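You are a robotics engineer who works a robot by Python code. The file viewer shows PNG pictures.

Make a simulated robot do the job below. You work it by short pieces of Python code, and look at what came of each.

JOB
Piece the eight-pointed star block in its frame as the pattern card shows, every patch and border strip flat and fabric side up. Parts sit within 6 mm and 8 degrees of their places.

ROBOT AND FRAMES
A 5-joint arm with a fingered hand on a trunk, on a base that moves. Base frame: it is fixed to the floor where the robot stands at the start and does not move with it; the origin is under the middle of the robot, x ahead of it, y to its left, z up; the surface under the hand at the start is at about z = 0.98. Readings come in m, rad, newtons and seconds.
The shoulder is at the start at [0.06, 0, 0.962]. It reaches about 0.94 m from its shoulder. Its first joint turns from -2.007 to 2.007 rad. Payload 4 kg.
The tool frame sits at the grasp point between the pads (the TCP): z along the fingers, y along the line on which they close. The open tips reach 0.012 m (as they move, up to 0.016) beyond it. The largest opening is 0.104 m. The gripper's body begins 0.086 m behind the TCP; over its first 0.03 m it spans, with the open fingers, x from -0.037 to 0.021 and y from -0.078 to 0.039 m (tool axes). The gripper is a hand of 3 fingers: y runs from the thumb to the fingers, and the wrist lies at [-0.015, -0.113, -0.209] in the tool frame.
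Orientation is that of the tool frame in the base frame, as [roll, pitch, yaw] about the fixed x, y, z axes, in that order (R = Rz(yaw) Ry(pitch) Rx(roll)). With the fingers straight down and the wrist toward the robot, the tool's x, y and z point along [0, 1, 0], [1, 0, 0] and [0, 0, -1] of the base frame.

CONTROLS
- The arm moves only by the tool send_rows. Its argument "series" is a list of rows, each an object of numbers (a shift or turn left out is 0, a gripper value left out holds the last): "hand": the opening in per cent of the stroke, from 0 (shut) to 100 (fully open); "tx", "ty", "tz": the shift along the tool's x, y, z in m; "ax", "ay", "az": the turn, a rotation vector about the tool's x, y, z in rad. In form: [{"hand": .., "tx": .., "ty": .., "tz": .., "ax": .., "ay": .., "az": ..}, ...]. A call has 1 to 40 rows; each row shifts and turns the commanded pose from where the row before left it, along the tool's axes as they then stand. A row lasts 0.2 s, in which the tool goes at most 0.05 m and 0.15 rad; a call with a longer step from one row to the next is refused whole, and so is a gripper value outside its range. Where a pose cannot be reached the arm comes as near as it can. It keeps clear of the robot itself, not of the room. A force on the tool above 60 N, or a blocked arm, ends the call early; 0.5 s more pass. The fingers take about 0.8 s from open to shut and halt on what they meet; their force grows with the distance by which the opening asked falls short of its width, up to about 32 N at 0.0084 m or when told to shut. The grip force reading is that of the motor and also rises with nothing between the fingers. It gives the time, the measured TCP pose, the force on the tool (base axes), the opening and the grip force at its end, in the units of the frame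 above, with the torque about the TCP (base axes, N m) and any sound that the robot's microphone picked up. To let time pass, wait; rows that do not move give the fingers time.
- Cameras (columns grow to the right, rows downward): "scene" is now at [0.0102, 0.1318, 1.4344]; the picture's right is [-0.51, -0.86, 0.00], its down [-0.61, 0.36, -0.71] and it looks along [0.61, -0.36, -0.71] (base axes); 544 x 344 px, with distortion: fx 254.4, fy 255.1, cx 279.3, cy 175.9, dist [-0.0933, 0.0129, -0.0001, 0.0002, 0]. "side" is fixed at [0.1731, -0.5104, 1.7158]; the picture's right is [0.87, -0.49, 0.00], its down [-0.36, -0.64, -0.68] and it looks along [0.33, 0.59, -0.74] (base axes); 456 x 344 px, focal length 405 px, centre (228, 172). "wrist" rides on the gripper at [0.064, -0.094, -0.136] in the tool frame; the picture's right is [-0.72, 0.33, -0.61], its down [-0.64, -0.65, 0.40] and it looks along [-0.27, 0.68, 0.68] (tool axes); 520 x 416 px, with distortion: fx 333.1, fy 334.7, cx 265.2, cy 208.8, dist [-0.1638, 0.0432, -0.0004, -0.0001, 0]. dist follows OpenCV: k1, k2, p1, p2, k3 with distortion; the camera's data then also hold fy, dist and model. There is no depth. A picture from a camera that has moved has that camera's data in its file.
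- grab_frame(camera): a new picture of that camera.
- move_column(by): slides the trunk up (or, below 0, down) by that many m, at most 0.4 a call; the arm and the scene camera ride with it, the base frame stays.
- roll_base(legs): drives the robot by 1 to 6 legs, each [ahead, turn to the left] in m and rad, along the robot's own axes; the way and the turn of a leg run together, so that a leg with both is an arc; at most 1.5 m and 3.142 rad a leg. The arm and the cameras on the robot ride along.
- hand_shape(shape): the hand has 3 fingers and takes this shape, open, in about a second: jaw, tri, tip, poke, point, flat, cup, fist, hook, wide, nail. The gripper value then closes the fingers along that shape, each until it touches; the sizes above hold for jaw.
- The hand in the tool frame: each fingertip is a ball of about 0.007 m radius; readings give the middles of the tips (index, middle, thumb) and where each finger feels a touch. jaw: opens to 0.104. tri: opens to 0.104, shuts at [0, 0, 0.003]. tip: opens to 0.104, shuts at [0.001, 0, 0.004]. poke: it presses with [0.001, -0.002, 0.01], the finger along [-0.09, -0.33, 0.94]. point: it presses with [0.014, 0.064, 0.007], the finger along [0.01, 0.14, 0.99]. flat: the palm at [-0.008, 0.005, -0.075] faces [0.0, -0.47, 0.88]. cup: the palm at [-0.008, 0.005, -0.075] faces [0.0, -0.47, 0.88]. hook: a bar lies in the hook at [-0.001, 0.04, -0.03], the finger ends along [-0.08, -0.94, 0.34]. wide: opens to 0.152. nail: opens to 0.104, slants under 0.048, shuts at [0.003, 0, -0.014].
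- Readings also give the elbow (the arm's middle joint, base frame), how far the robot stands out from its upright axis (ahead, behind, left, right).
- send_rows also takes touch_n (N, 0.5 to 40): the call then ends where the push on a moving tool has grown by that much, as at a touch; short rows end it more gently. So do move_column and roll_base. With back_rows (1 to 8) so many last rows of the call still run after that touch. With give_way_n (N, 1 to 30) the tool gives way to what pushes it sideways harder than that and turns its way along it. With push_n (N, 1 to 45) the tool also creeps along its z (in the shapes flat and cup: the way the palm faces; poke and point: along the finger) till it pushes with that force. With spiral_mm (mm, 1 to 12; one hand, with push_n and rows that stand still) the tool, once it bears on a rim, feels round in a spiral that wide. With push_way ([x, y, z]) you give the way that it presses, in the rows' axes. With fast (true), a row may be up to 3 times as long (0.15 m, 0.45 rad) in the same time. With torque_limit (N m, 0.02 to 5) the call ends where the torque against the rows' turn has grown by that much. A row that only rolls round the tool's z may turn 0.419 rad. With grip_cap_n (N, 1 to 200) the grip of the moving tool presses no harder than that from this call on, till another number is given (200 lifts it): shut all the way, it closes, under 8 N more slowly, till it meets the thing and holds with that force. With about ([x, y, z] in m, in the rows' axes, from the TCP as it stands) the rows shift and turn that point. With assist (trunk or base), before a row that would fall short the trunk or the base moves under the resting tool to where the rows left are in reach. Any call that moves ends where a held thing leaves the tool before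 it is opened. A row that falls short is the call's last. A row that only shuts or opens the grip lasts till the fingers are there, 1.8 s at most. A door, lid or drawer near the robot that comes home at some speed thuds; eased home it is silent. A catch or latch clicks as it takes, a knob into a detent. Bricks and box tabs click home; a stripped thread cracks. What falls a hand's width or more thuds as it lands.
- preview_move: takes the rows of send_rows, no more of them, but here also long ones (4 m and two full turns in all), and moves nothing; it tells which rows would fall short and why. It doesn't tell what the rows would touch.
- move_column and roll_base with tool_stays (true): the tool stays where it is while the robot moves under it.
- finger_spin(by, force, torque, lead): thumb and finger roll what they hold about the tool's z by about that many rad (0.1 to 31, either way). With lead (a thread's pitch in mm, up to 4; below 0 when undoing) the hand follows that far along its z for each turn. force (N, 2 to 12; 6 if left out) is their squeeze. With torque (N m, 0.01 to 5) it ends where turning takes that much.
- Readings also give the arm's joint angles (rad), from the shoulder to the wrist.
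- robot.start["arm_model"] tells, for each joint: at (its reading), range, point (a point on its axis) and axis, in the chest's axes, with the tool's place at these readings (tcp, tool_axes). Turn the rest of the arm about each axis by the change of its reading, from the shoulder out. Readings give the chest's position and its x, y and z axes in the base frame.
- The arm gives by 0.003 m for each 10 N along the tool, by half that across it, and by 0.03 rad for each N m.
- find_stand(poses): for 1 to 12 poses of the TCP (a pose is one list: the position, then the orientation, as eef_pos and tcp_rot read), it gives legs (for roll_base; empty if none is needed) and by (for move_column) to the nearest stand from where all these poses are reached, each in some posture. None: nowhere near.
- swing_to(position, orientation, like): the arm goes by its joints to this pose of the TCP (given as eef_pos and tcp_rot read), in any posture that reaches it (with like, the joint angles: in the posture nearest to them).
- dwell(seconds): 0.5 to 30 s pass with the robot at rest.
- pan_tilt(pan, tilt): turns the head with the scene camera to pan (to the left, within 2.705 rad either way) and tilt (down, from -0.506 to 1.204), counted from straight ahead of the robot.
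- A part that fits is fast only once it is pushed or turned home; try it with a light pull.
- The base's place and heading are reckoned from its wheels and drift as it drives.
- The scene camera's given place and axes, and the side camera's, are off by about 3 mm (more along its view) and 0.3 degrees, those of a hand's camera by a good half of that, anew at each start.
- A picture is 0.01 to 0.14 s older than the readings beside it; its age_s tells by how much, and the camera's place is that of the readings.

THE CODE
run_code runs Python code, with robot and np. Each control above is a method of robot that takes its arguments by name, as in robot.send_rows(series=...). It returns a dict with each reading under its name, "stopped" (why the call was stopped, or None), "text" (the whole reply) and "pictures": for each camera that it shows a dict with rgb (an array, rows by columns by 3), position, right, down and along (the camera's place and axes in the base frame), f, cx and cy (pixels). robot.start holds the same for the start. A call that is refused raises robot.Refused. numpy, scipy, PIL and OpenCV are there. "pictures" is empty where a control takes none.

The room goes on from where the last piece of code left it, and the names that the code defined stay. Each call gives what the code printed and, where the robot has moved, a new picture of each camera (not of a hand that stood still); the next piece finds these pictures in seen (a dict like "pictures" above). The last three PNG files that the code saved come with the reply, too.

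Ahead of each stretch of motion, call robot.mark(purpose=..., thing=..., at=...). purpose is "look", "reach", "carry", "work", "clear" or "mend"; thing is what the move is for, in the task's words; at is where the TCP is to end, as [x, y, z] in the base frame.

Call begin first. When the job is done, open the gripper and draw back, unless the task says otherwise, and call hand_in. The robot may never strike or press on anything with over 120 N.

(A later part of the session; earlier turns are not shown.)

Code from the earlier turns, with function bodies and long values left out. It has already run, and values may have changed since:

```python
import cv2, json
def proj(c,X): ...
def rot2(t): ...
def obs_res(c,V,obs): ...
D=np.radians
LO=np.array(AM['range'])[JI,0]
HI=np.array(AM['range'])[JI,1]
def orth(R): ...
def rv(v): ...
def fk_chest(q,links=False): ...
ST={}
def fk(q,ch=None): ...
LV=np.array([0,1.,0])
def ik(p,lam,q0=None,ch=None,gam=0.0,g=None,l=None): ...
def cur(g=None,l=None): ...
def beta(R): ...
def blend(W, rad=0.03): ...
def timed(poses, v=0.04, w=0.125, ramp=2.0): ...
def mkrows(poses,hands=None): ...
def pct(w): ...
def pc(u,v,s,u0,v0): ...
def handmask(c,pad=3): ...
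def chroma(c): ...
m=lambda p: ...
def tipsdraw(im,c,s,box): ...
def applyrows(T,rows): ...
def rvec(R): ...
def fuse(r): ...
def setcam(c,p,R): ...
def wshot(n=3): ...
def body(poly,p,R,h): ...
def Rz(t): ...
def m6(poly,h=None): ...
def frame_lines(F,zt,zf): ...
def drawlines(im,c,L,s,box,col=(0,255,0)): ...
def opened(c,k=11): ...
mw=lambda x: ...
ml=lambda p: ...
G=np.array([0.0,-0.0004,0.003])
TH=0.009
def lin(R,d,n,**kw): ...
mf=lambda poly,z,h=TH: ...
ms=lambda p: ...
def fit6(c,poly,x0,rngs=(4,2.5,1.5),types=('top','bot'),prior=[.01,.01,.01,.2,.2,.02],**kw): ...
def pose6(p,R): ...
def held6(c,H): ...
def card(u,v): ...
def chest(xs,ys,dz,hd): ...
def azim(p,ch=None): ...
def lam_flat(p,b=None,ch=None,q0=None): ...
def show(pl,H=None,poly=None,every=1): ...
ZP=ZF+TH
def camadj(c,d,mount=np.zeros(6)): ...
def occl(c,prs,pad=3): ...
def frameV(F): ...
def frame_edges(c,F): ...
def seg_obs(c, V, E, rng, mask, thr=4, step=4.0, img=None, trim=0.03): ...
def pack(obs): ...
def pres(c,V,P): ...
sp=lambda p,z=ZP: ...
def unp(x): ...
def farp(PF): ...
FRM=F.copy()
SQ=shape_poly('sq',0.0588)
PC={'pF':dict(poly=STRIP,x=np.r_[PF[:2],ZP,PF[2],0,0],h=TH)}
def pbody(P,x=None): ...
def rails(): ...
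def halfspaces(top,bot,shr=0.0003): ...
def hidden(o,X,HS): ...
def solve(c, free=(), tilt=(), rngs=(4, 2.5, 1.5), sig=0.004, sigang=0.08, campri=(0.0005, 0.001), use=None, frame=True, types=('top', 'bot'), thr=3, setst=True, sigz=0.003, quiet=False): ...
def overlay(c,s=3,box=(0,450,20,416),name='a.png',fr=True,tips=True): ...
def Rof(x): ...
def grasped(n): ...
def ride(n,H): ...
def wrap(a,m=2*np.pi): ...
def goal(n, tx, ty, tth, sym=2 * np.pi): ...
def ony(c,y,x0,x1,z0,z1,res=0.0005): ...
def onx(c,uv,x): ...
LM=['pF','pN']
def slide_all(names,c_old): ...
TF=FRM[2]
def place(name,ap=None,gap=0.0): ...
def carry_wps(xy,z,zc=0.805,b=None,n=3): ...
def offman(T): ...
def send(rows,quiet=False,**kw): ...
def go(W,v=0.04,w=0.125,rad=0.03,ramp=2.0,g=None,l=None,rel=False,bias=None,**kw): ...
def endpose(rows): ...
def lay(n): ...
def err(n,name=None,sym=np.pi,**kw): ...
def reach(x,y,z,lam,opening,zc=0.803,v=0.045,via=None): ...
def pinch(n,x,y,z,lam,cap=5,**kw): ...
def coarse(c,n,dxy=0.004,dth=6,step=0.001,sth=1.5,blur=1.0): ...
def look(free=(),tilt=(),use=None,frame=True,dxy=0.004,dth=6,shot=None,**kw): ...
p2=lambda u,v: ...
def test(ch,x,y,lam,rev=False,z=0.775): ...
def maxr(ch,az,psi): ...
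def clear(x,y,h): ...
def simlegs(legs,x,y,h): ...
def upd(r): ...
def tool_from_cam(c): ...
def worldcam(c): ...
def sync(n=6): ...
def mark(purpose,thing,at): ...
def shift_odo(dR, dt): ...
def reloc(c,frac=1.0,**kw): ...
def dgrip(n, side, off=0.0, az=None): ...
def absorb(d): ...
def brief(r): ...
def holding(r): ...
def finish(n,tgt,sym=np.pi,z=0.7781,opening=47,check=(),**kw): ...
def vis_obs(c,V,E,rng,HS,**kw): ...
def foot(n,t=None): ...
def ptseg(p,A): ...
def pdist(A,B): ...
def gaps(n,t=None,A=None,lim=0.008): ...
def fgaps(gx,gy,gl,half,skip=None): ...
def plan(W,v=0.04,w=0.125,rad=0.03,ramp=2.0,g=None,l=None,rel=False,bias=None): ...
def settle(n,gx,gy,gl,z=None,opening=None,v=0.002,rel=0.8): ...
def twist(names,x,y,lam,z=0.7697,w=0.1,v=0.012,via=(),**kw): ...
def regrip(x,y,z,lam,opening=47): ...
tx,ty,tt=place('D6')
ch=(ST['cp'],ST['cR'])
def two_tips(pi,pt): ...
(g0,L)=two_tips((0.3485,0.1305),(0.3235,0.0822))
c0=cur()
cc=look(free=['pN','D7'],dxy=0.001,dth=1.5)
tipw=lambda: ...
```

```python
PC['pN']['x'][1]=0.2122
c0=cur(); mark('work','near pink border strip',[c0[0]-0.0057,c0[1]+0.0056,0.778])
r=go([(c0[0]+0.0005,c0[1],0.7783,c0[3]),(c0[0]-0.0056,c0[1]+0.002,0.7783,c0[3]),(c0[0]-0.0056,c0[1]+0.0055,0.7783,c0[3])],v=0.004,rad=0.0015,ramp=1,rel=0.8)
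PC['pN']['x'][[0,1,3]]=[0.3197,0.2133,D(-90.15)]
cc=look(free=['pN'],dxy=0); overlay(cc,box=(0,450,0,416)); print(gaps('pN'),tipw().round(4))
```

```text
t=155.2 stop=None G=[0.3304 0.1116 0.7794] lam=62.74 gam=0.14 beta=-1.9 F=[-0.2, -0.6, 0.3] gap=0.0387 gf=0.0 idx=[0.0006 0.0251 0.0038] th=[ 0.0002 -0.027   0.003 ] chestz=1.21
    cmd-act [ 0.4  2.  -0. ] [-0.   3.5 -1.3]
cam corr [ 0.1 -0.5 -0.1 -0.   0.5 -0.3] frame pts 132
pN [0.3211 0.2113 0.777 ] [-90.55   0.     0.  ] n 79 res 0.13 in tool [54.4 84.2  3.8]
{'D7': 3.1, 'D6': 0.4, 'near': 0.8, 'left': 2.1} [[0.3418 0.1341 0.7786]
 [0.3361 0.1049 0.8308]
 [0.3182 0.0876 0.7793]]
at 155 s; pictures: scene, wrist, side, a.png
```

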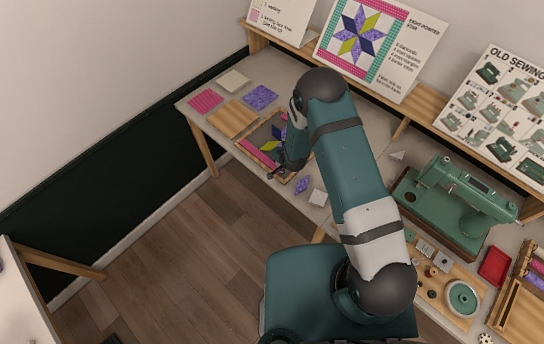

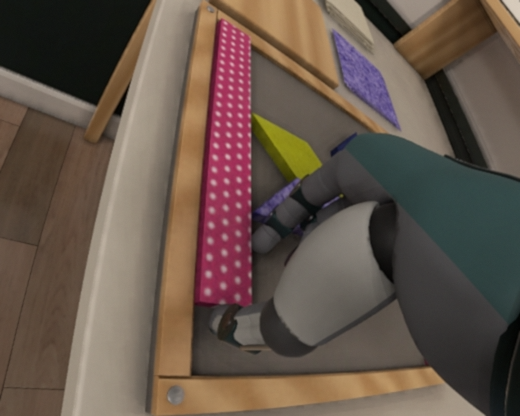

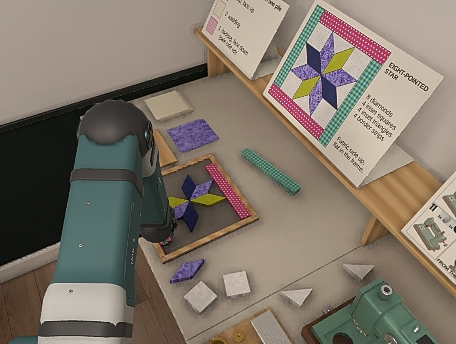

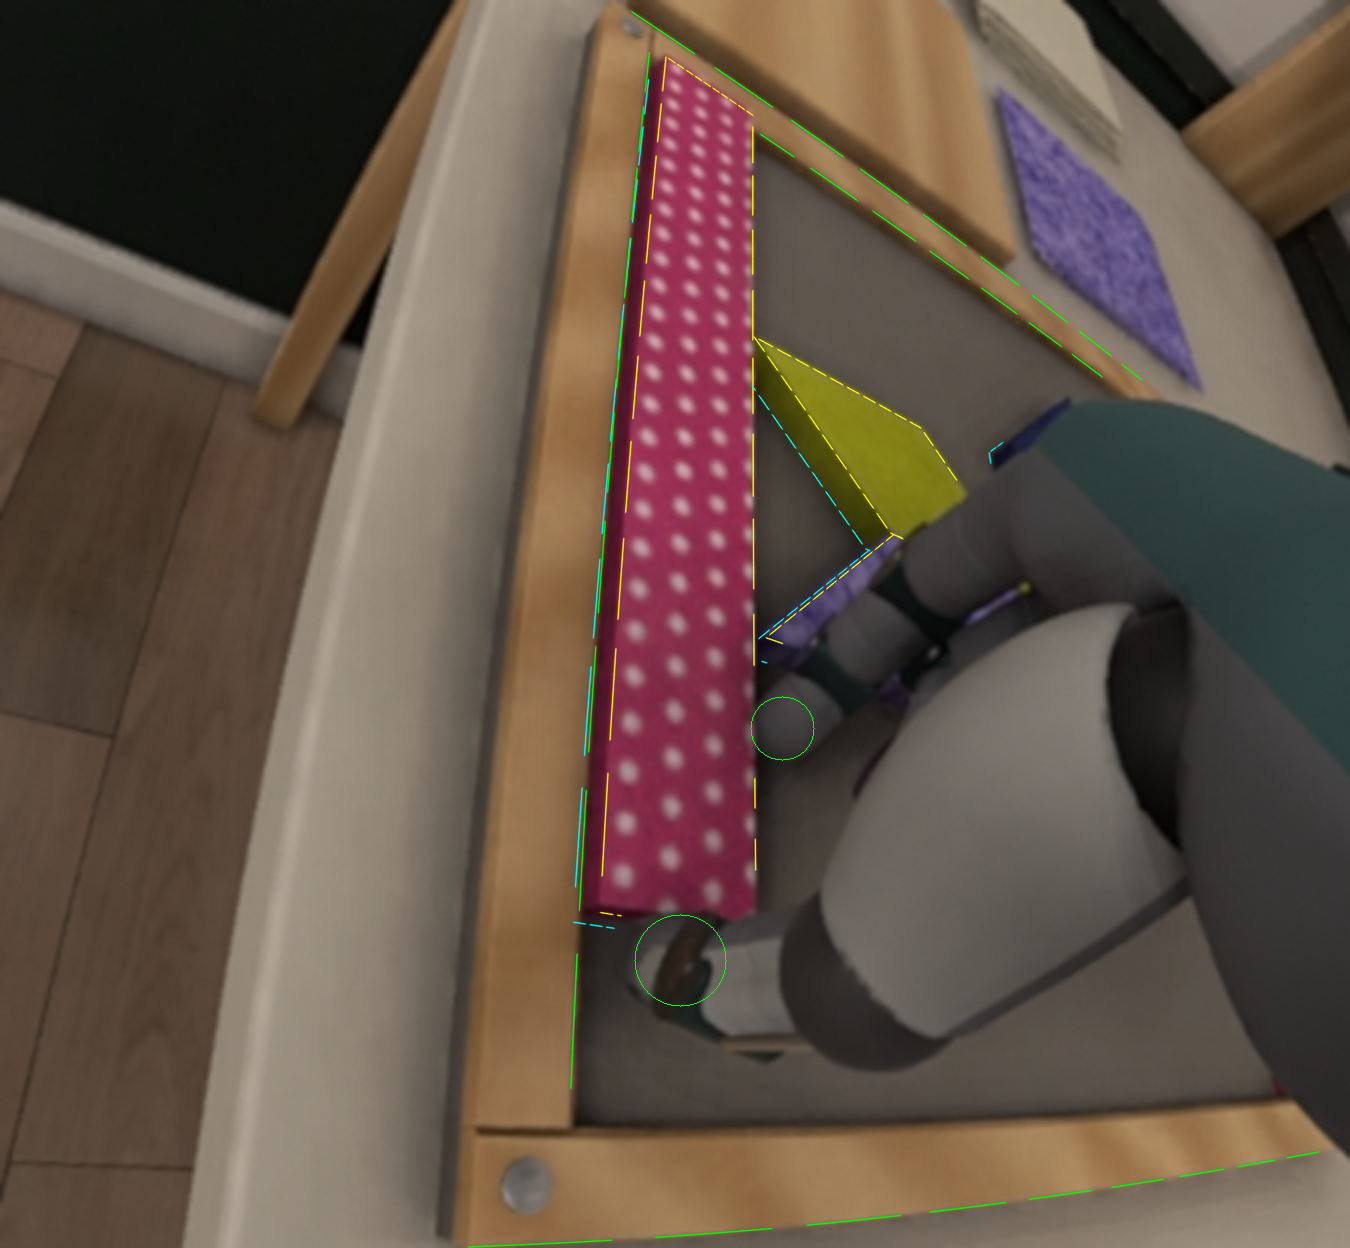

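```python
c=wshot(6); cc=camadj(c,np.zeros(6)); 
im=overlay(cc,s=8,box=(190,300,200,350))
print(cc['position'],np.linalg.norm(tipw()-cc['position'],axis=1))
print(ST['r']['text'])
```

```text
[0.22698991 0.05911866 0.91745551] [0.19512498 0.1466402  0.16799488]
t: 155.2
eef_pos: [0.339, 0.1073, 0.783]
tcp_rot: [3.139, 0.033, 2.667]
force: [-0.2, -0.6, 0.3]
wrist_torque: [0.02, 0.0, 0.05]
finger_gap: 0.0387
gripper_force: 0.0
shape: tip
fingertips: [[0.0006, 0.0251, 0.0038], [-0.0094, -0.0033, -0.0482], [0.0002, -0.027, 0.003]]
joint angles: [-0.316, 1.08, 0.0, 1.916, 0.0, -0.504, -0.054]
elbow: [0.2501, -0.0724, 1.3407]
joints allow a turn about the tool's z of: [0.0, 0.0]
trunk travel left (down, up): [-0.724, 0.266]
robot x, y, heading: [0.0509, -0.3911, 0.738]
stands out: [0.596, 0.286, 0.326, 0.326]
chest position: [0.0506, -0.3906, 1.21]
chest axes: [[0.7405, 0.672, 0.0], [-0.672, 0.7405, -0.0002], [-0.0001, 0.0002, 1.0]]
head pan, tilt: [0.0, 1.051]
stops so far: 3
at 155 s; pictures: a.png
```

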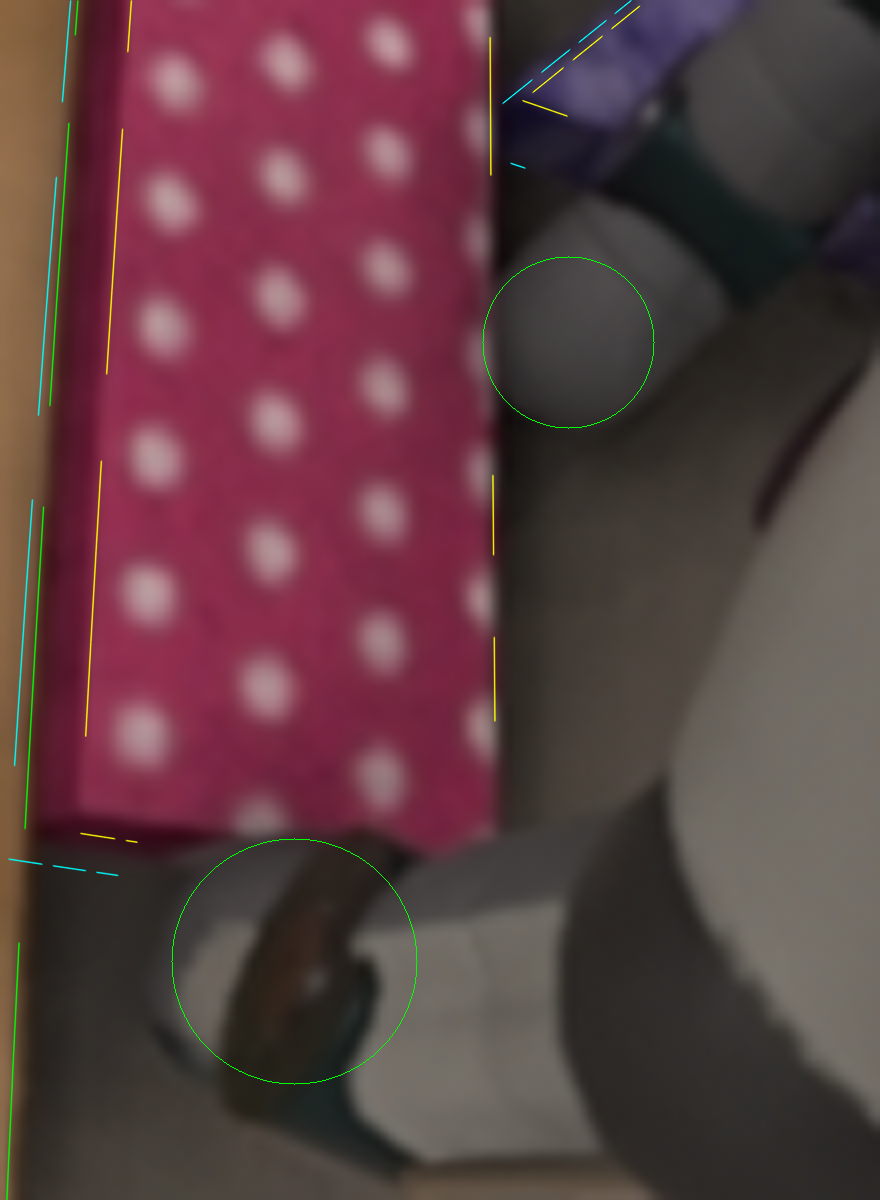

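```python
PC['pN']['x'][1]=0.2122
c0=cur()
r=go([(c0[0]-0.0022,c0[1]+0.0004,0.7782,c0[3]),(c0[0]-0.0020,c0[1]+0.0030,0.7782,c0[3])],v=0.0015,rad=0.0005,ramp=1,rel=1.0)
PC['pN']['x'][[0,1,3]]=[0.3197,0.2133,D(-90.15)]
cc=look(free=['pN'],dxy=0); overlay(cc,box=(0,450,0,416)); print(gaps('pN'),tipw().round(4))
```

```text
t=156.5 stop=None G=[0.329  0.1146 0.7775] lam=62.81 gam=-0.35 beta=-1.6 F=[0.8, -2.0, 0.4] gap=0.0391 gf=0.1 idx=[0.0006 0.0251 0.0038] th=[ 0.0004 -0.0279  0.0034] chestz=1.21
    {'touch': [[0.0053, 0.0239, 0.0036], None, [0.0026, -0.0217, 0.0031]]}
    cmd-act [-0.2  2.1  0.8] [ 5.5  0.6 -2.6]
cam corr [-0.1 -0.6  0.3  0.3  0.3 -0.8] frame pts 127
pN [0.3203 0.2122 0.777 ] [-90.18   0.     0.  ] n 80 res 0.12 in tool [52.6 83.   1.8]
{'D7': 3.5, 'D6': 1.3, 'near': 0.8, 'left': 1.3} [[0.34   0.1369 0.7768]
 [0.3348 0.108  0.8292]
 [0.316  0.0897 0.7775]]
at 157 s; pictures: scene, wrist, side, a.png
```

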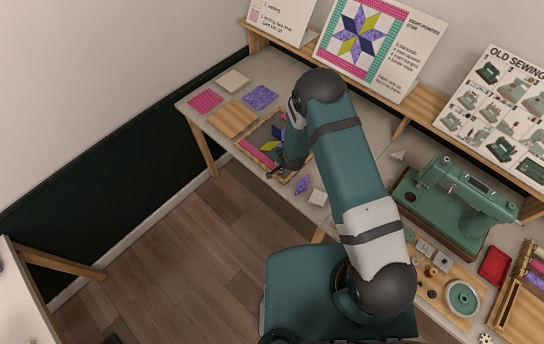

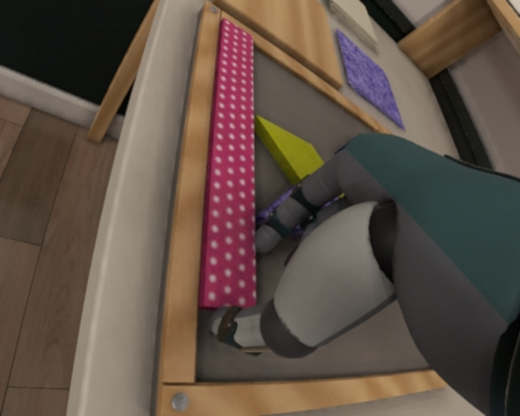

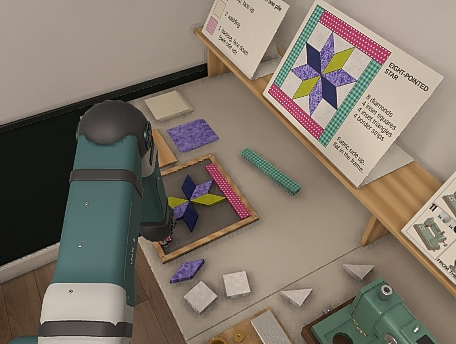

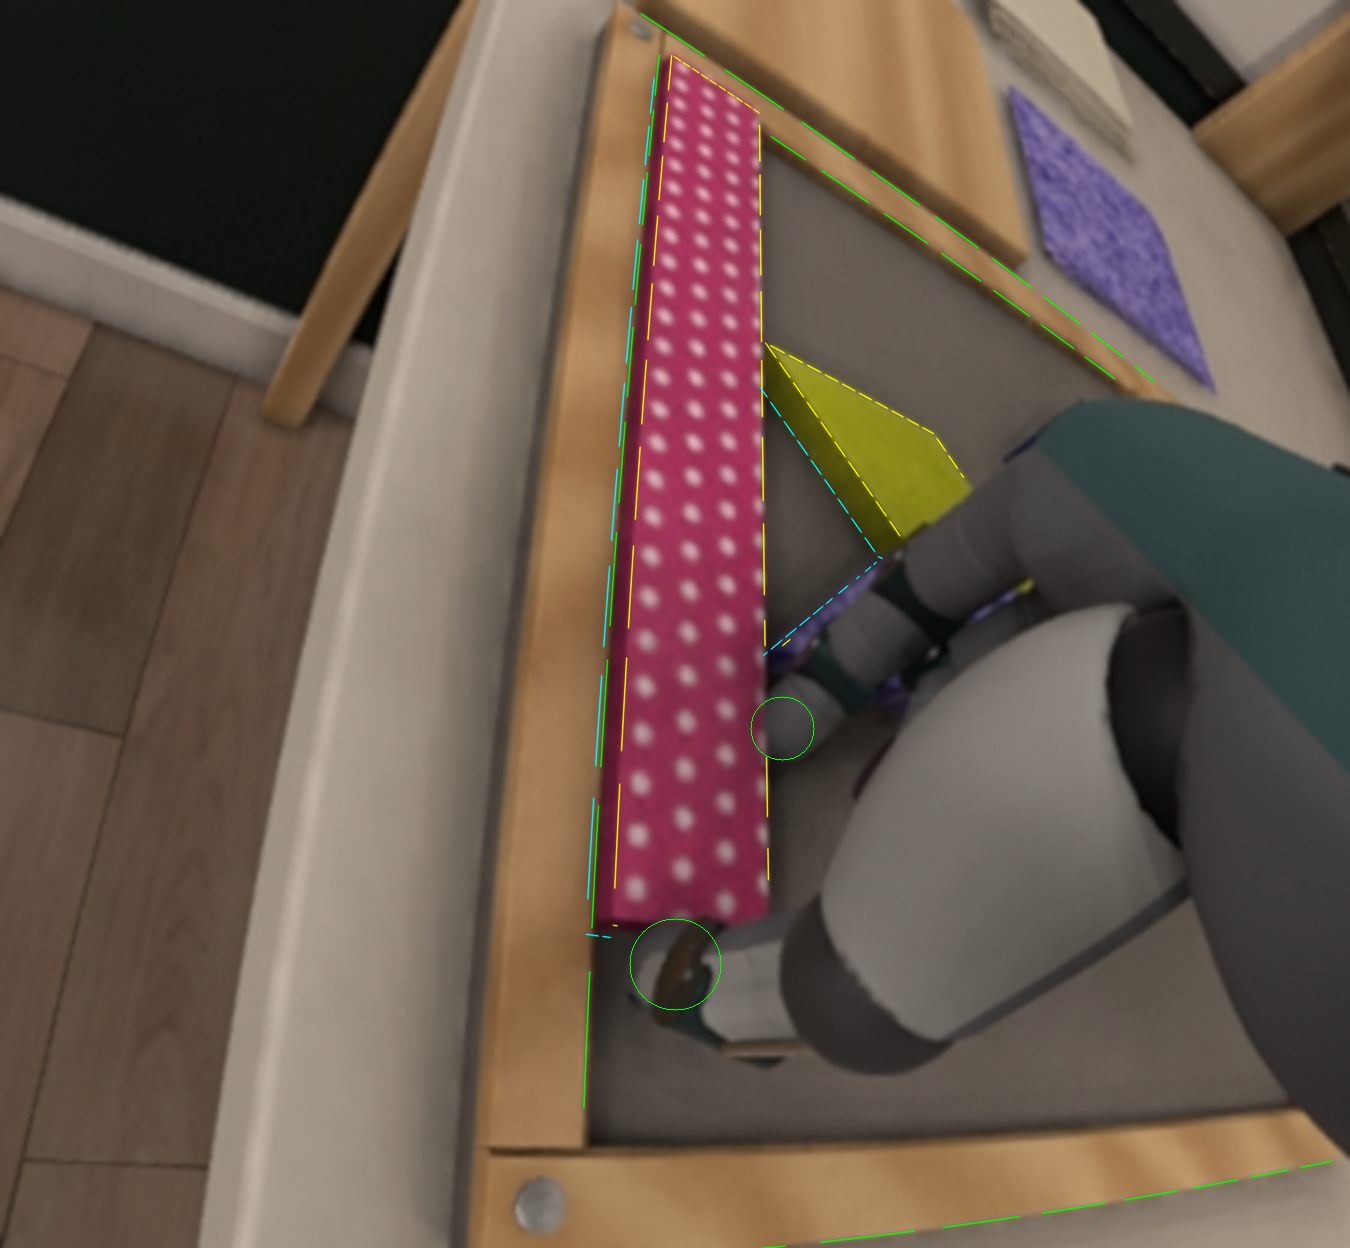

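```python
c=wshot(8); cc=solve(c,use=[n for n in LM if n!='pN'],rngs=(2.5,1.5),thr=2)
def prof(c,p0,p1,half,z,res=0.0001):
    p0=np.array(p0,float);p1=np.array(p1,float); t=(p1-p0)/np.linalg.norm(p1-p0); n=np.array([t[1],-t[0]])
    s=np.arange(-half,half+1e-9,res); L=np.linspace(0,1,80)
    X=(p0+L[:,None]*(p1-p0))[:,None]+s[None,:,None]*n; X=np.concatenate([X,np.full(X.shape[:2]+(1,),z)],2)
    uv=proj(c,X.reshape(-1,3)).reshape(80,-1,2).astype(np.float32)
    im=cv2.remap(c['rgb'].astype(np.float32),uv[...,0],uv[...,1],cv2.INTER_CUBIC); return s,np.median(im,0)
def edges(s,P_,k=4):
    g=np.linalg.norm(np.gradient(cv2.GaussianBlur(P_.reshape(-1,1,3).astype(np.float32),(1,0),0,sigmaY=2).reshape(-1,3),axis=0),axis=1)
    pk=[i for i in range(1,len(g)-1) if g[i]>g[i-1] and g[i]>=g[i+1]]; pk=sorted(sorted(pk,key=lambda i:-g[i])[:k])
    return [(round(s[i]*1000,1),round(float(g[i]),1),P_[max(i-8,0)].astype(int).tolist(),P_[min(i+8,len(g)-1)].astype(int).tolist()) for i in pk]
for y0,y1 in((0.10,0.125),(0.17,0.22),(0.25,0.30)):
    s,P_=prof(cc,(0.32,y0),(0.32,y1),0.025,ZP); print(y0,edges(s,P_))
s,P_=prof(cc,(0.304,0.066),(0.304,0.09),0.022,0.774); print('near rail',edges(s,P_))
s,P_=prof(cc,(0.31,0.062),(0.335,0.062),0.022,0.774); print('right rail',edges(s,P_))
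print(FRM)
```

```text
cam corr [-0.  -0.   0.   0.1  0.3 -0.2] frame pts 127
0.1 [(np.float64(-19.3), 6.4, [115, 86, 61], [75, 29, 34]), (np.float64(-15.9), 4.6, [95, 24, 48], [137, 45, 76]), (np.float64(13.9), 2.2, [120, 43, 67], [115, 64, 77]), (np.float64(15.4), 6.0, [116, 64, 78], [53, 39, 37])]
0.17 [(np.float64(-19.2), 6.4, [134, 99, 69], [88, 39, 40]), (np.float64(-15.6), 5.0, [105, 26, 52], [154, 54, 87]), (np.float64(-12.9), 2.9, [161, 58, 92], [170, 89, 112]), (np.float64(15.9), 7.1, [147, 88, 102], [72, 54, 53])]
0.25 [(np.float64(-18.9), 5.5, [137, 99, 70], [94, 44, 43]), (np.float64(-15.7), 4.8, [99, 26, 48], [150, 50, 84]), (np.float64(-10.1), 3.6, [184, 102, 126], [168, 70, 102]), (np.float64(16.0), 6.4, [159, 105, 116], [94, 73, 71])]
near rail [(np.float64(-21.4), 5.1, [98, 90, 81], [68, 61, 55]), (np.float64(-18.9), 4.2, [73, 65, 58], [116, 89, 61]), (np.float64(-16.5), 2.6, [125, 92, 58], [144, 106, 69]), (np.float64(-1.7), 8.7, [143, 110, 78], [60, 47, 35])]
right rail [(np.float64(-21.6), 3.5, [72, 69, 65], [51, 51, 47]), (np.float64(-0.0), 5.4, [50, 43, 36], [99, 74, 48]), (np.float64(1.4), 5.9, [93, 70, 46], [146, 110, 71]), (np.float64(15.1), 34.0, [164, 128, 87], [0, 0, 0])]
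[ 0.43823881  0.19610489 -0.00239145  0.26880559  0.77196423  0.01595323
  0.77363424  0.00115047]
at 157 s; pictures: none, as the robot has not moved
```

```python
PC['pN']['x'][[0,1,3]]=[0.3202,0.2132,D(-90.16)]
def sgrip(n,k=0):
    x=PC[n]['x']; az=azim(x[:2]); return x[0],x[1],az+wrap(x[3]+k*np.pi/2-az,np.pi)
gx,gy,gl=sgrip('sqB_t'); c0=cur()
mark('reach','white squares',[gx,gy,0.772])
W=[(c0[0]+0.002,c0[1]-0.002,0.782,c0[3]),(c0[0]+0.002,c0[1]-0.003,0.803,c0[3]),(gx,gy,0.805,gl,71),(gx,gy,0.792,gl)]
pl=plan(W,v=0.045,rad=0.012); print(len(pl['rows']),pl['Q'][:,2].max()); r=send(pl['rows'])
cc=look(free=['sqB_t','purB_t'],dxy=0.004,dth=4.5); overlay(cc,s=3,box=(0,450,0,416))
```

```text
10 2.4578421557155434
t=159.0 stop=None G=[ 0.3322 -0.0899  0.7921] lam=16.67 gam=-0.06 beta=19.7 F=[0.0, 0.2, 0.2] gap=0.077 gf=0.0 idx=[0.0007 0.0443 0.0032] th=[-0.0005 -0.0446  0.0031] chestz=1.21
    cmd-act [0.6 0.5 0.3] [ 0.4 -1.  -1.9]
coarse sqB_t [2. 1.] 0.0 4.38
coarse purB_t [-1.  1.] 0.0 3.28
cam corr [-1.  -0.4 -0.1 -0.1 -0.1 -0.3] frame pts 59
sqB_t [ 0.3332 -0.0897  0.778 ] [16.64  0.    0.  ] n 72 res 0.19 in tool [-4.7  1.7 16.3]
purB_t [ 0.3353 -0.0069  0.778 ] [8.47 0.   0.  ] n 107 res 0.24 in tool [69.3 27.3 42.8]
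at 159 s; pictures: scene, wrist, side, a.png
```

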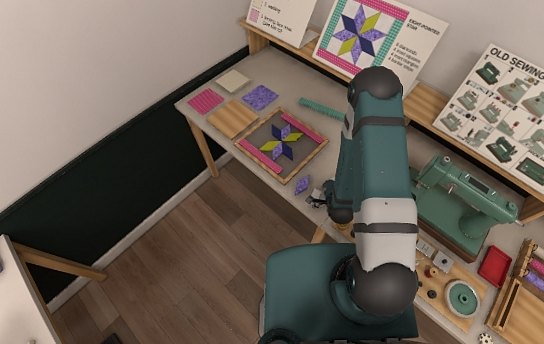

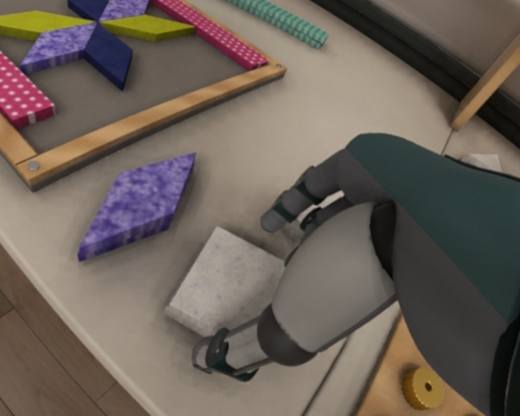

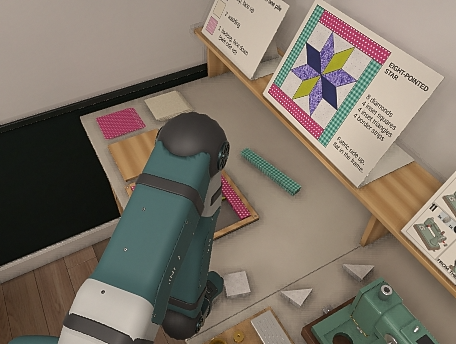

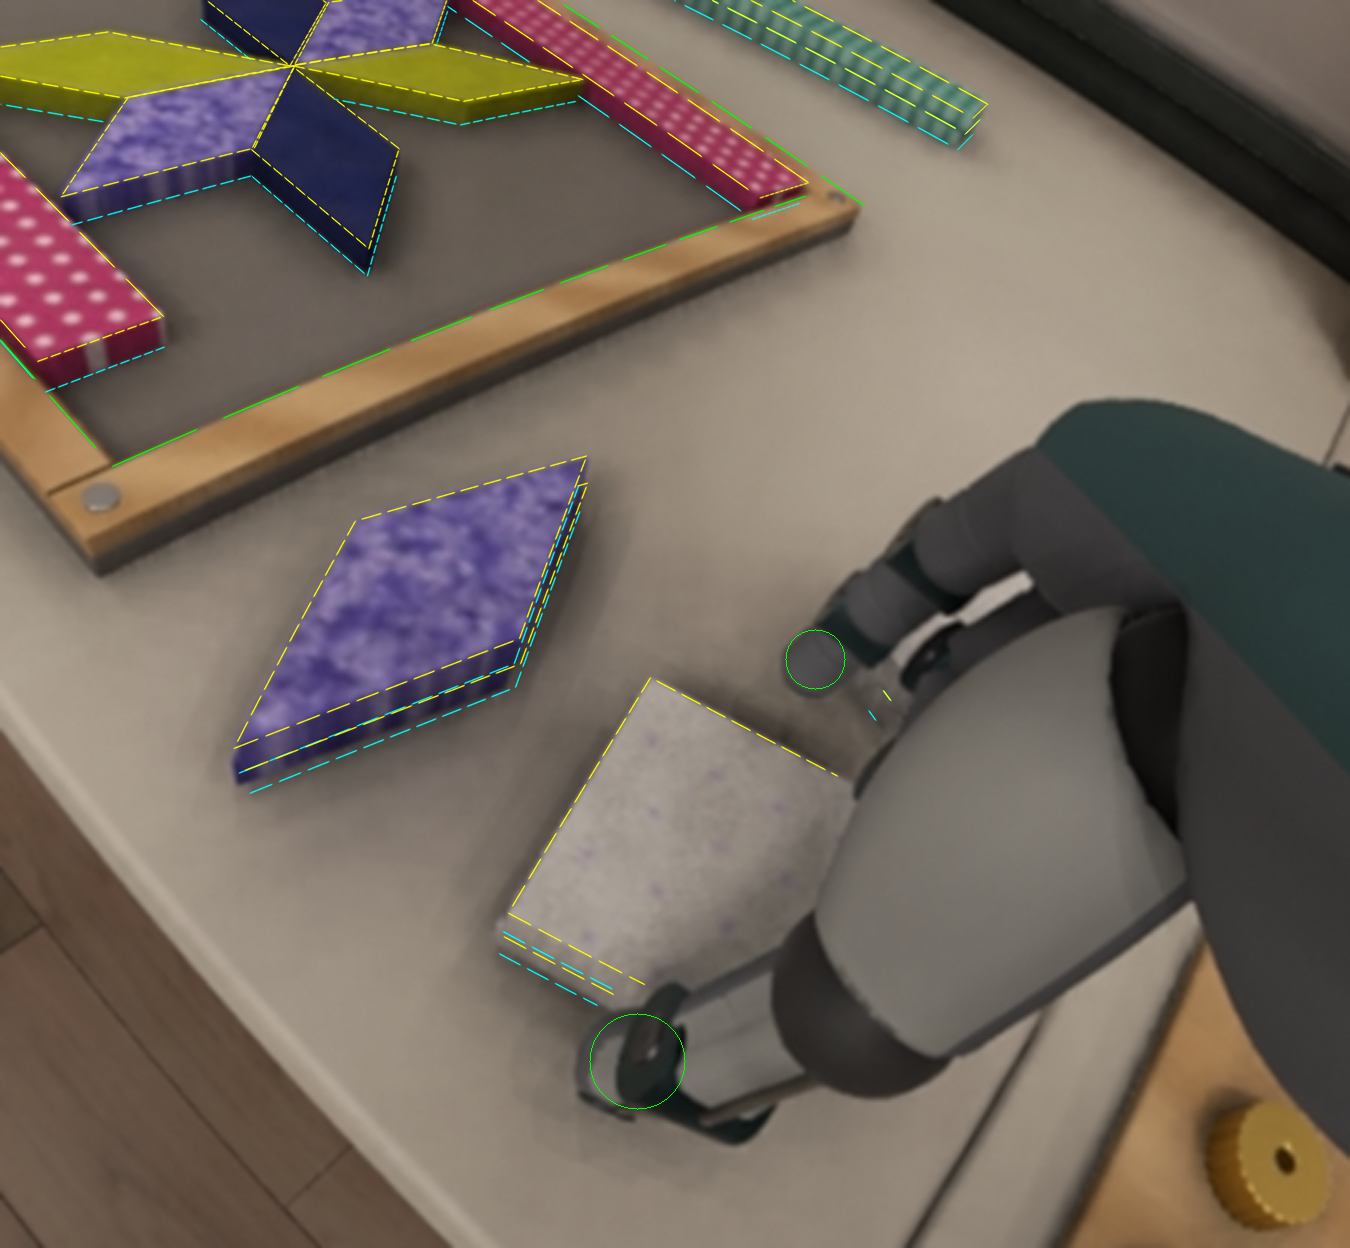

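```python
def beta2(R):
    y=R[:,1]; h=np.cross([0,0,1.],y); h/=np.linalg.norm(h); return np.degrees(np.arcsin(R[:,2]@h))
def bneed(x,y,lam,gam=0.0,z=0.782):
    hd=np.arctan2(ST['cR'][1,0],ST['cR'][0,0]); az=azim((x,y))
    q,e=ik(np.array([x,y,z]),lam,np.array([hd-az,0.9,1.8,-0.2,az-lam]),gam=gam); assert e<2e-3,(e,q); return beta2(fk(q)[1])
for n,g_ in(('sNR',9),('sFR',9),('sFL',-9),('sNL',-9)):
    p=place(n); b=bneed(p[0],p[1],D(90)+TF,D(g_)); print(n,round(b,1),round(bneed(p[0],p[1],D(90)+TF),1),'lam at sqB',np.degrees(lam_flat((0.335,-0.092),b)).round(1),'at sqA',np.degrees(lam_flat((0.427,-0.104),b)).round(1))
PC['sqB_l']['x'][[0,1,3]]=PC['sqB_t']['x'][[0,1,3]]
gx,gy,gl=sgrip('sqB_t')
r=pinch('sqB_t',gx,gy-0.0003,0.7695,gl); assert holding(r)
cc=look(free=['sqB_t'],dxy=0.002,dth=3); overlay(cc,s=3,box=(60,400,60,416))
```

```text
sNR -30.0 -25.3 lam at sqB 81.4 at sqA 70.9
sFR -45.7 -39.1 lam at sqB 93.0 at sqA 82.2
sFL -23.4 -29.8 lam at sqB 74.7 at sqA 64.3
sNL -15.4 -19.7 lam at sqB 65.1 at sqA 54.9
t=161.9 stop=None G=[ 0.3332 -0.0899  0.7698] lam=16.65 gam=-0.06 beta=19.6 F=[0.2, 0.3, 0.2] gap=0.0534 gf=4.9 idx=[-0.0004  0.0317  0.0041] th=[ 0.0004 -0.0383  0.0026] chestz=1.21
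    {'touch': [[-0.0007, 0.0273, 0.0037], None, [0.0001, -0.0321, 0.003]]}
    cmd-act [0.9 1.  0.1] [ 1.6 -1.1 -1. ]
coarse sqB_t [0. 0.] 0.0 4.03
cam corr [-0.4  0.2  0.   0.  -0.3 -0.4] frame pts 53
sqB_t [ 0.3322 -0.09    0.778 ] [16.78  0.    0.  ] n 59 res 0.16 in tool [ 2.7 -1.  -4.7]
at 162 s; pictures: scene, wrist, side, a.png
```

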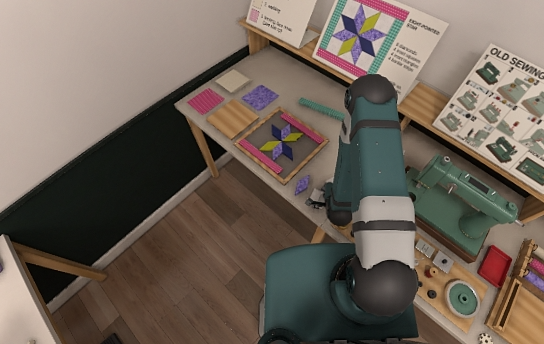

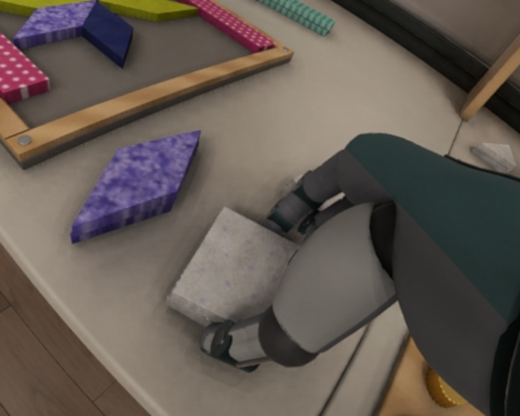

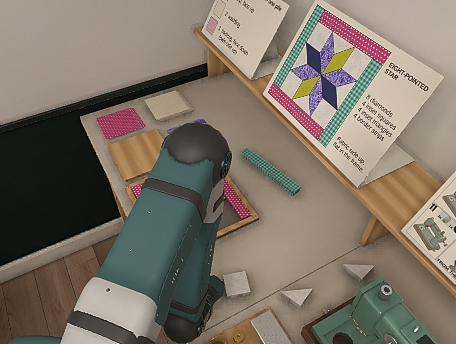

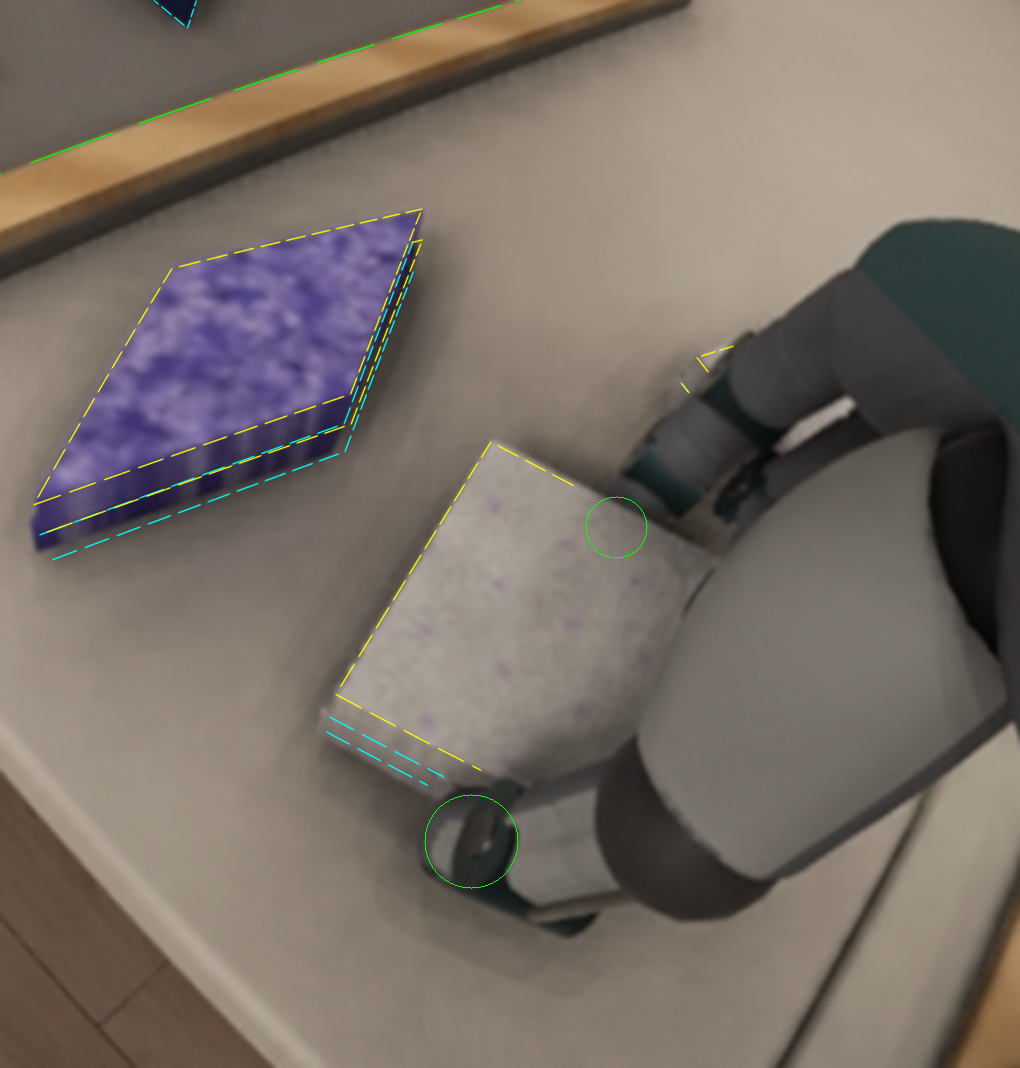

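```python
xy=(0.3355,-0.0915); gl=lam_flat(xy,-30.0)
mark('work','white squares',[*xy,0.7697])
r=twist(['sqB_t','sqB_l'],*xy,gl,z=0.7696)
cc=look(free=['sqB_t'],dxy=0.004,dth=6); overlay(cc,s=3,box=(60,400,60,416))
```

```text
t=165.5 stop=None G=[ 0.3368 -0.0918  0.7698] lam=81.36 gam=-0.08 beta=-30.2 F=[-0.2, 0.6, 0.5] gap=0.0537 gf=5.3 idx=[-0.0004  0.0317  0.0041] th=[ 0.0003 -0.0372  0.0036] chestz=1.21
    {'touch': [[-0.0003, 0.028, 0.0041], None, [0.0004, -0.0321, 0.0022]]}
    cmd-act [-0.5  1.4  0. ] [2.7 3.1 0.6]
coarse sqB_t [1. 1.] 0.0 2.24
cam corr [-0.4  0.4 -0.5 -1.4  0.4  0.3] frame pts 52
sqB_t [ 0.3366 -0.0918  0.778 ] [81.11  0.    0.  ] n 43 res 0.18 in tool [-4.6 -0.8 -4.4]
at 166 s; pictures: scene, wrist, side, a.png
```

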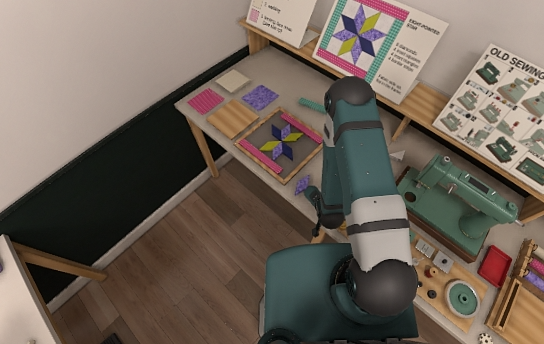

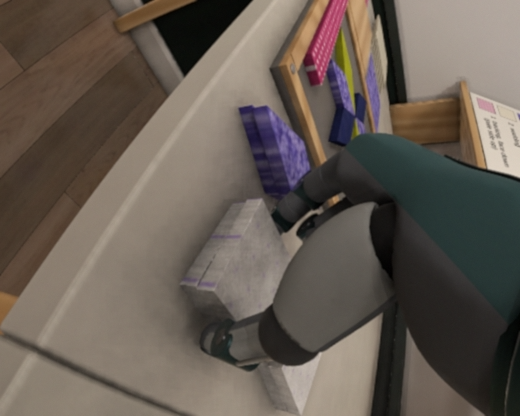

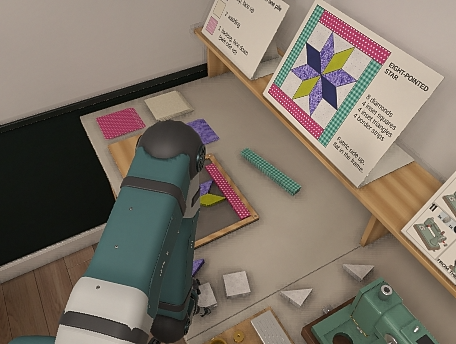

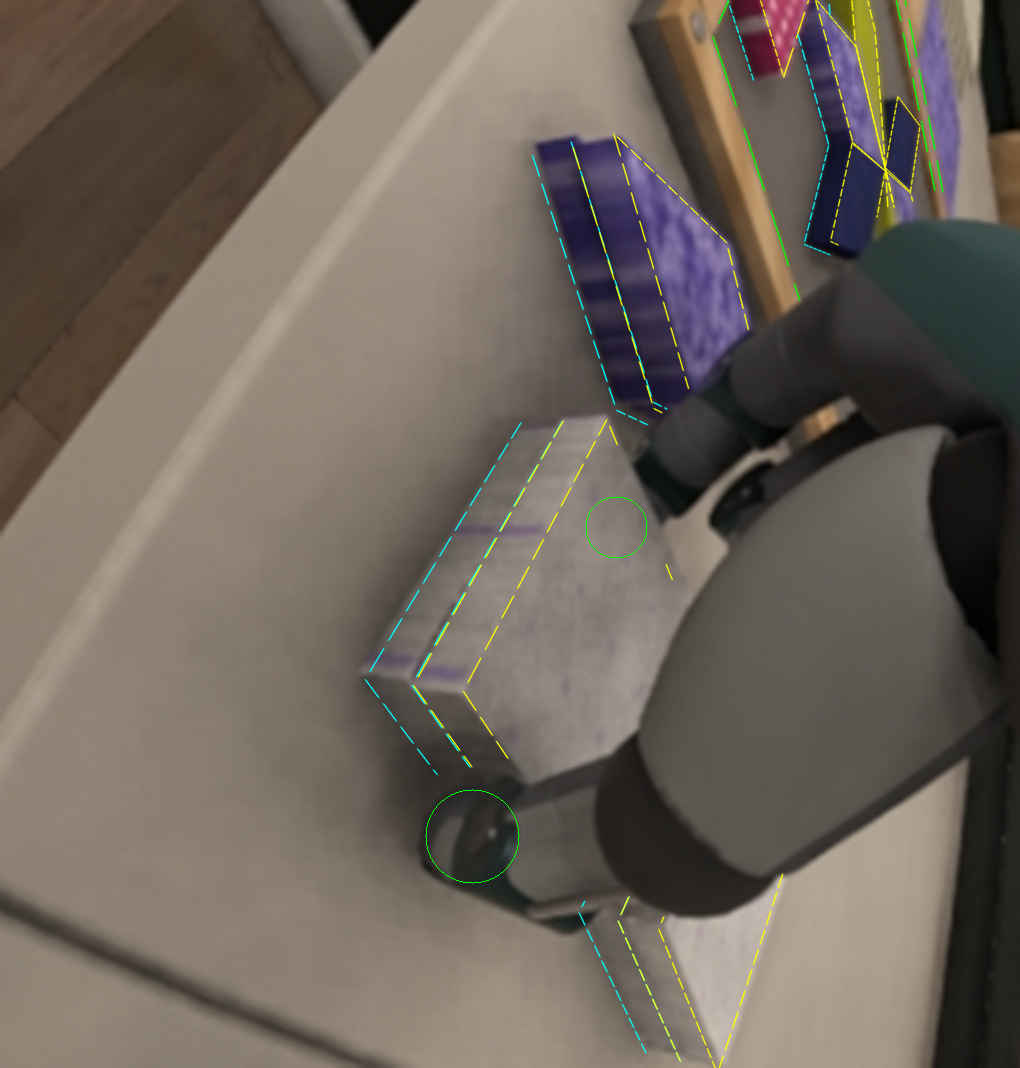

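```python
gx,gy,gl=sgrip('sqB_t')
mark('reach','white square',[gx,gy,0.778])
r=regrip(gx-0.0002,gy+0.0002,0.7777,gl,opening=64); assert holding(r)
PC['sqB_t']['types']=('top','bot')
cc=look(free=['sqB_t'],dxy=0.001,dth=1.5); H=grasped('sqB_t')
def lowz(n): return pbody(PC[n])[1][:,2]
def Hgoal(H,tx,ty,lam,gam,zlow,poly,q0=None):
    # G position that puts the held piece's bottom-face centre at tx,ty and its lowest corner at zlow
    g=np.array([tx,ty,0.78]); hd=np.arctan2(ST['cR'][1,0],ST['cR'][0,0]); az=azim(g); q=np.array([hd-az,0.9,1.8,-0.2,az-lam])
    for i in range(3):
        q,e=ik(g,lam,q,gam=gam); t,R=fk(q); bot=body(poly,t+R@H[0],R@H[1],TH)[1]
        g=g+[tx-bot[:,0].mean(),ty-bot[:,1].mean(),zlow-bot[:,2].min()]
    assert e<2e-3
    return g,bot
g,bot=Hgoal(H,0.3660,0.1225,D(90)+TF,D(9),0.7795,SQ); print(g,bot.round(4))
overlay(cc,s=3,box=(60,400,60,416))
```

```text
t=168.3 stop=None G=[ 0.3359 -0.0914  0.7764] lam=80.89 gam=0.22 beta=-29.8 F=[-0.7, -0.2, 1.4] gap=0.0556 gf=5.1 idx=[0.0003 0.0333 0.0035] th=[ 0.0003 -0.0372  0.0036] chestz=1.21
    {'touch': [[0.0003, 0.0283, 0.0039], None, [0.0006, -0.0297, 0.0031]]}
    cmd-act [0.5 0.9 1.7] [-1.8  1.3  4.1]
coarse sqB_t [0. 1.] 1.5 2.45
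cam corr [ 0.1  0.2 -0.3 -0.8  0.2 -0.2] frame pts 61
sqB_t [ 0.3363 -0.0909  0.778 ] [82.37  0.    0.  ] n 55 res 0.23 in tool [-1.2 -0.   1.5]
[0.36570709 0.1210391  0.79126421] [[0.3359 0.1509 0.7885]
 [0.3373 0.0928 0.7795]
 [0.3961 0.0941 0.7801]
 [0.3947 0.1522 0.7891]]
at 168 s; pictures: scene, wrist, side, a.png
```

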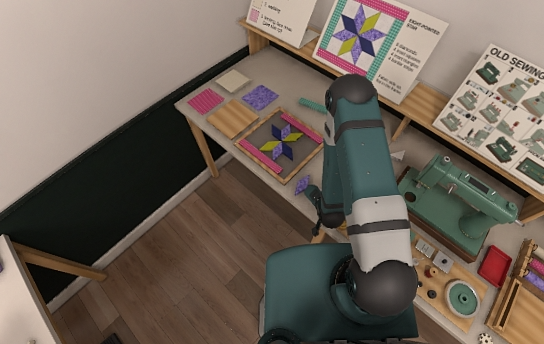

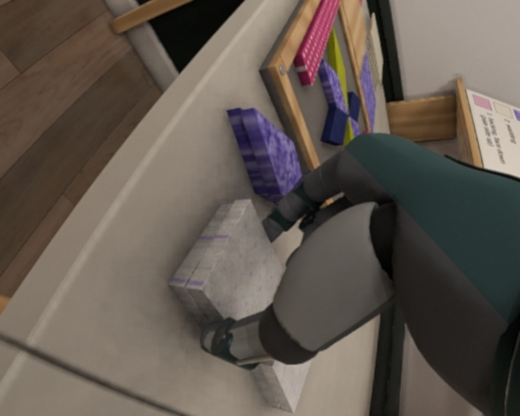

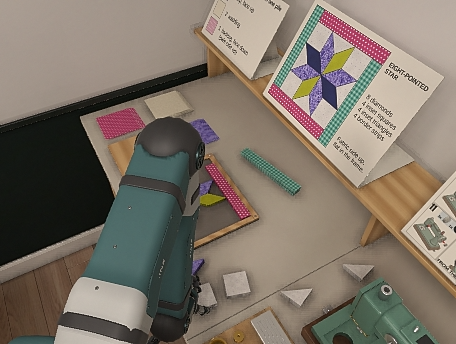

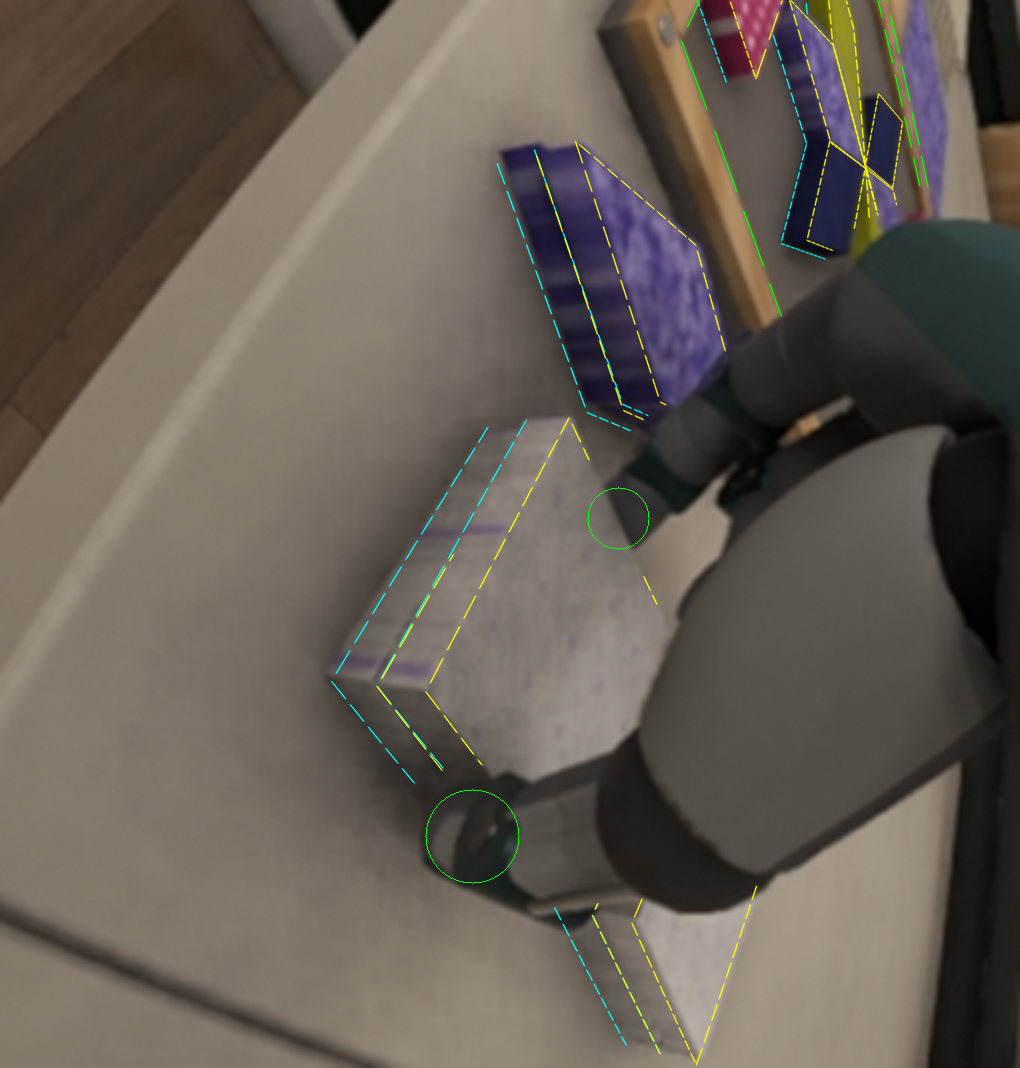

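```python
PC['sqB_t']['x'][3]=D(81.4); H=grasped('sqB_t')
g,bot=Hgoal(H,0.3660,0.1225,D(89.6),D(9),0.7800,SQ); c0=cur()
mark('carry','white square',[g[0],g[1],0.781])
mid=(c0[:2]+g[:2])/2
W=[(c0[0],c0[1],0.806,c0[3]),(*mid,0.806,lam_flat(mid),None,D(3)),(g[0],g[1],0.806,D(89.6),None,D(9)),(*g,D(89.6),None,D(9))]
pl=plan(W,v=0.04,rad=0.012); show(pl,H,SQ); r=send(pl['rows']); PC['sNR']=PC.pop('sqB_t'); ride('sNR',H)
cc=look(tilt=['sNR'],sigz=0.0005,dxy=0.002,dth=3); overlay(cc,box=(0,450,0,416)); print(pbody(PC['sNR'])[1].round(4)); print(gaps('sNR',A=pbody(PC['sNR'])[1][:,:2]))
```

```text
[ 0.336  -0.0912  0.785 ] lam=80.9 b=-29.5 low=0.7778
[ 0.3374 -0.081   0.8059] lam=81.6 b=-29.5 low=0.7986
[ 0.3424 -0.0455  0.806 ] lam=84.3 b=-29.9 low=0.7982
[ 0.3474 -0.01    0.806 ] lam=87.0 b=-30.8 low=0.7973
[0.3524 0.0255 0.806 ] lam=89.0 b=-31.5 low=0.7963
[0.3573 0.061  0.806 ] lam=89.2 b=-30.8 low=0.7957
[0.3623 0.0965 0.806 ] lam=89.4 b=-30.3 low=0.7950
[0.3657 0.1208 0.8005] lam=89.6 b=-30.1 low=0.7889
[0.3657 0.121  0.7915] lam=89.6 b=-30.1 low=0.7800
t=170.6 stop=None G=[0.3662 0.1213 0.7921] lam=89.47 gam=8.89 beta=-29.9 F=[-0.5, 0.5, -0.5] gap=0.0537 gf=4.6 idx=[0.0003 0.0333 0.0035] th=[-0.0004 -0.0367  0.003 ] chestz=1.21
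    {'touch': [[-0.0003, 0.0275, 0.0042], None, [0.0006, -0.0308, 0.0035]]}
    cmd-act [-0.2  1.  -0.2] [ 1.9 -2.8  1.9]
coarse sNR [-1.  0.] 0.0 5.12
cam corr [ 0.1  0.2 -0.3 -0.2 -0.2 -0.8] frame pts 92
sNR [0.3654 0.1213 0.7941] [90.41  9.25  0.29] n 57 res 0.05 in tool [-0.3 -0.2  0.5]
[[0.3357 0.1515 0.7901]
 [0.3361 0.0935 0.7806]
 [0.3949 0.0939 0.7804]
 [0.3945 0.152  0.7898]]
{'pN': 0.1, 'D8': 1.0, 'D7': 2.1}
at 171 s; pictures: scene, wrist, side, a.png
```

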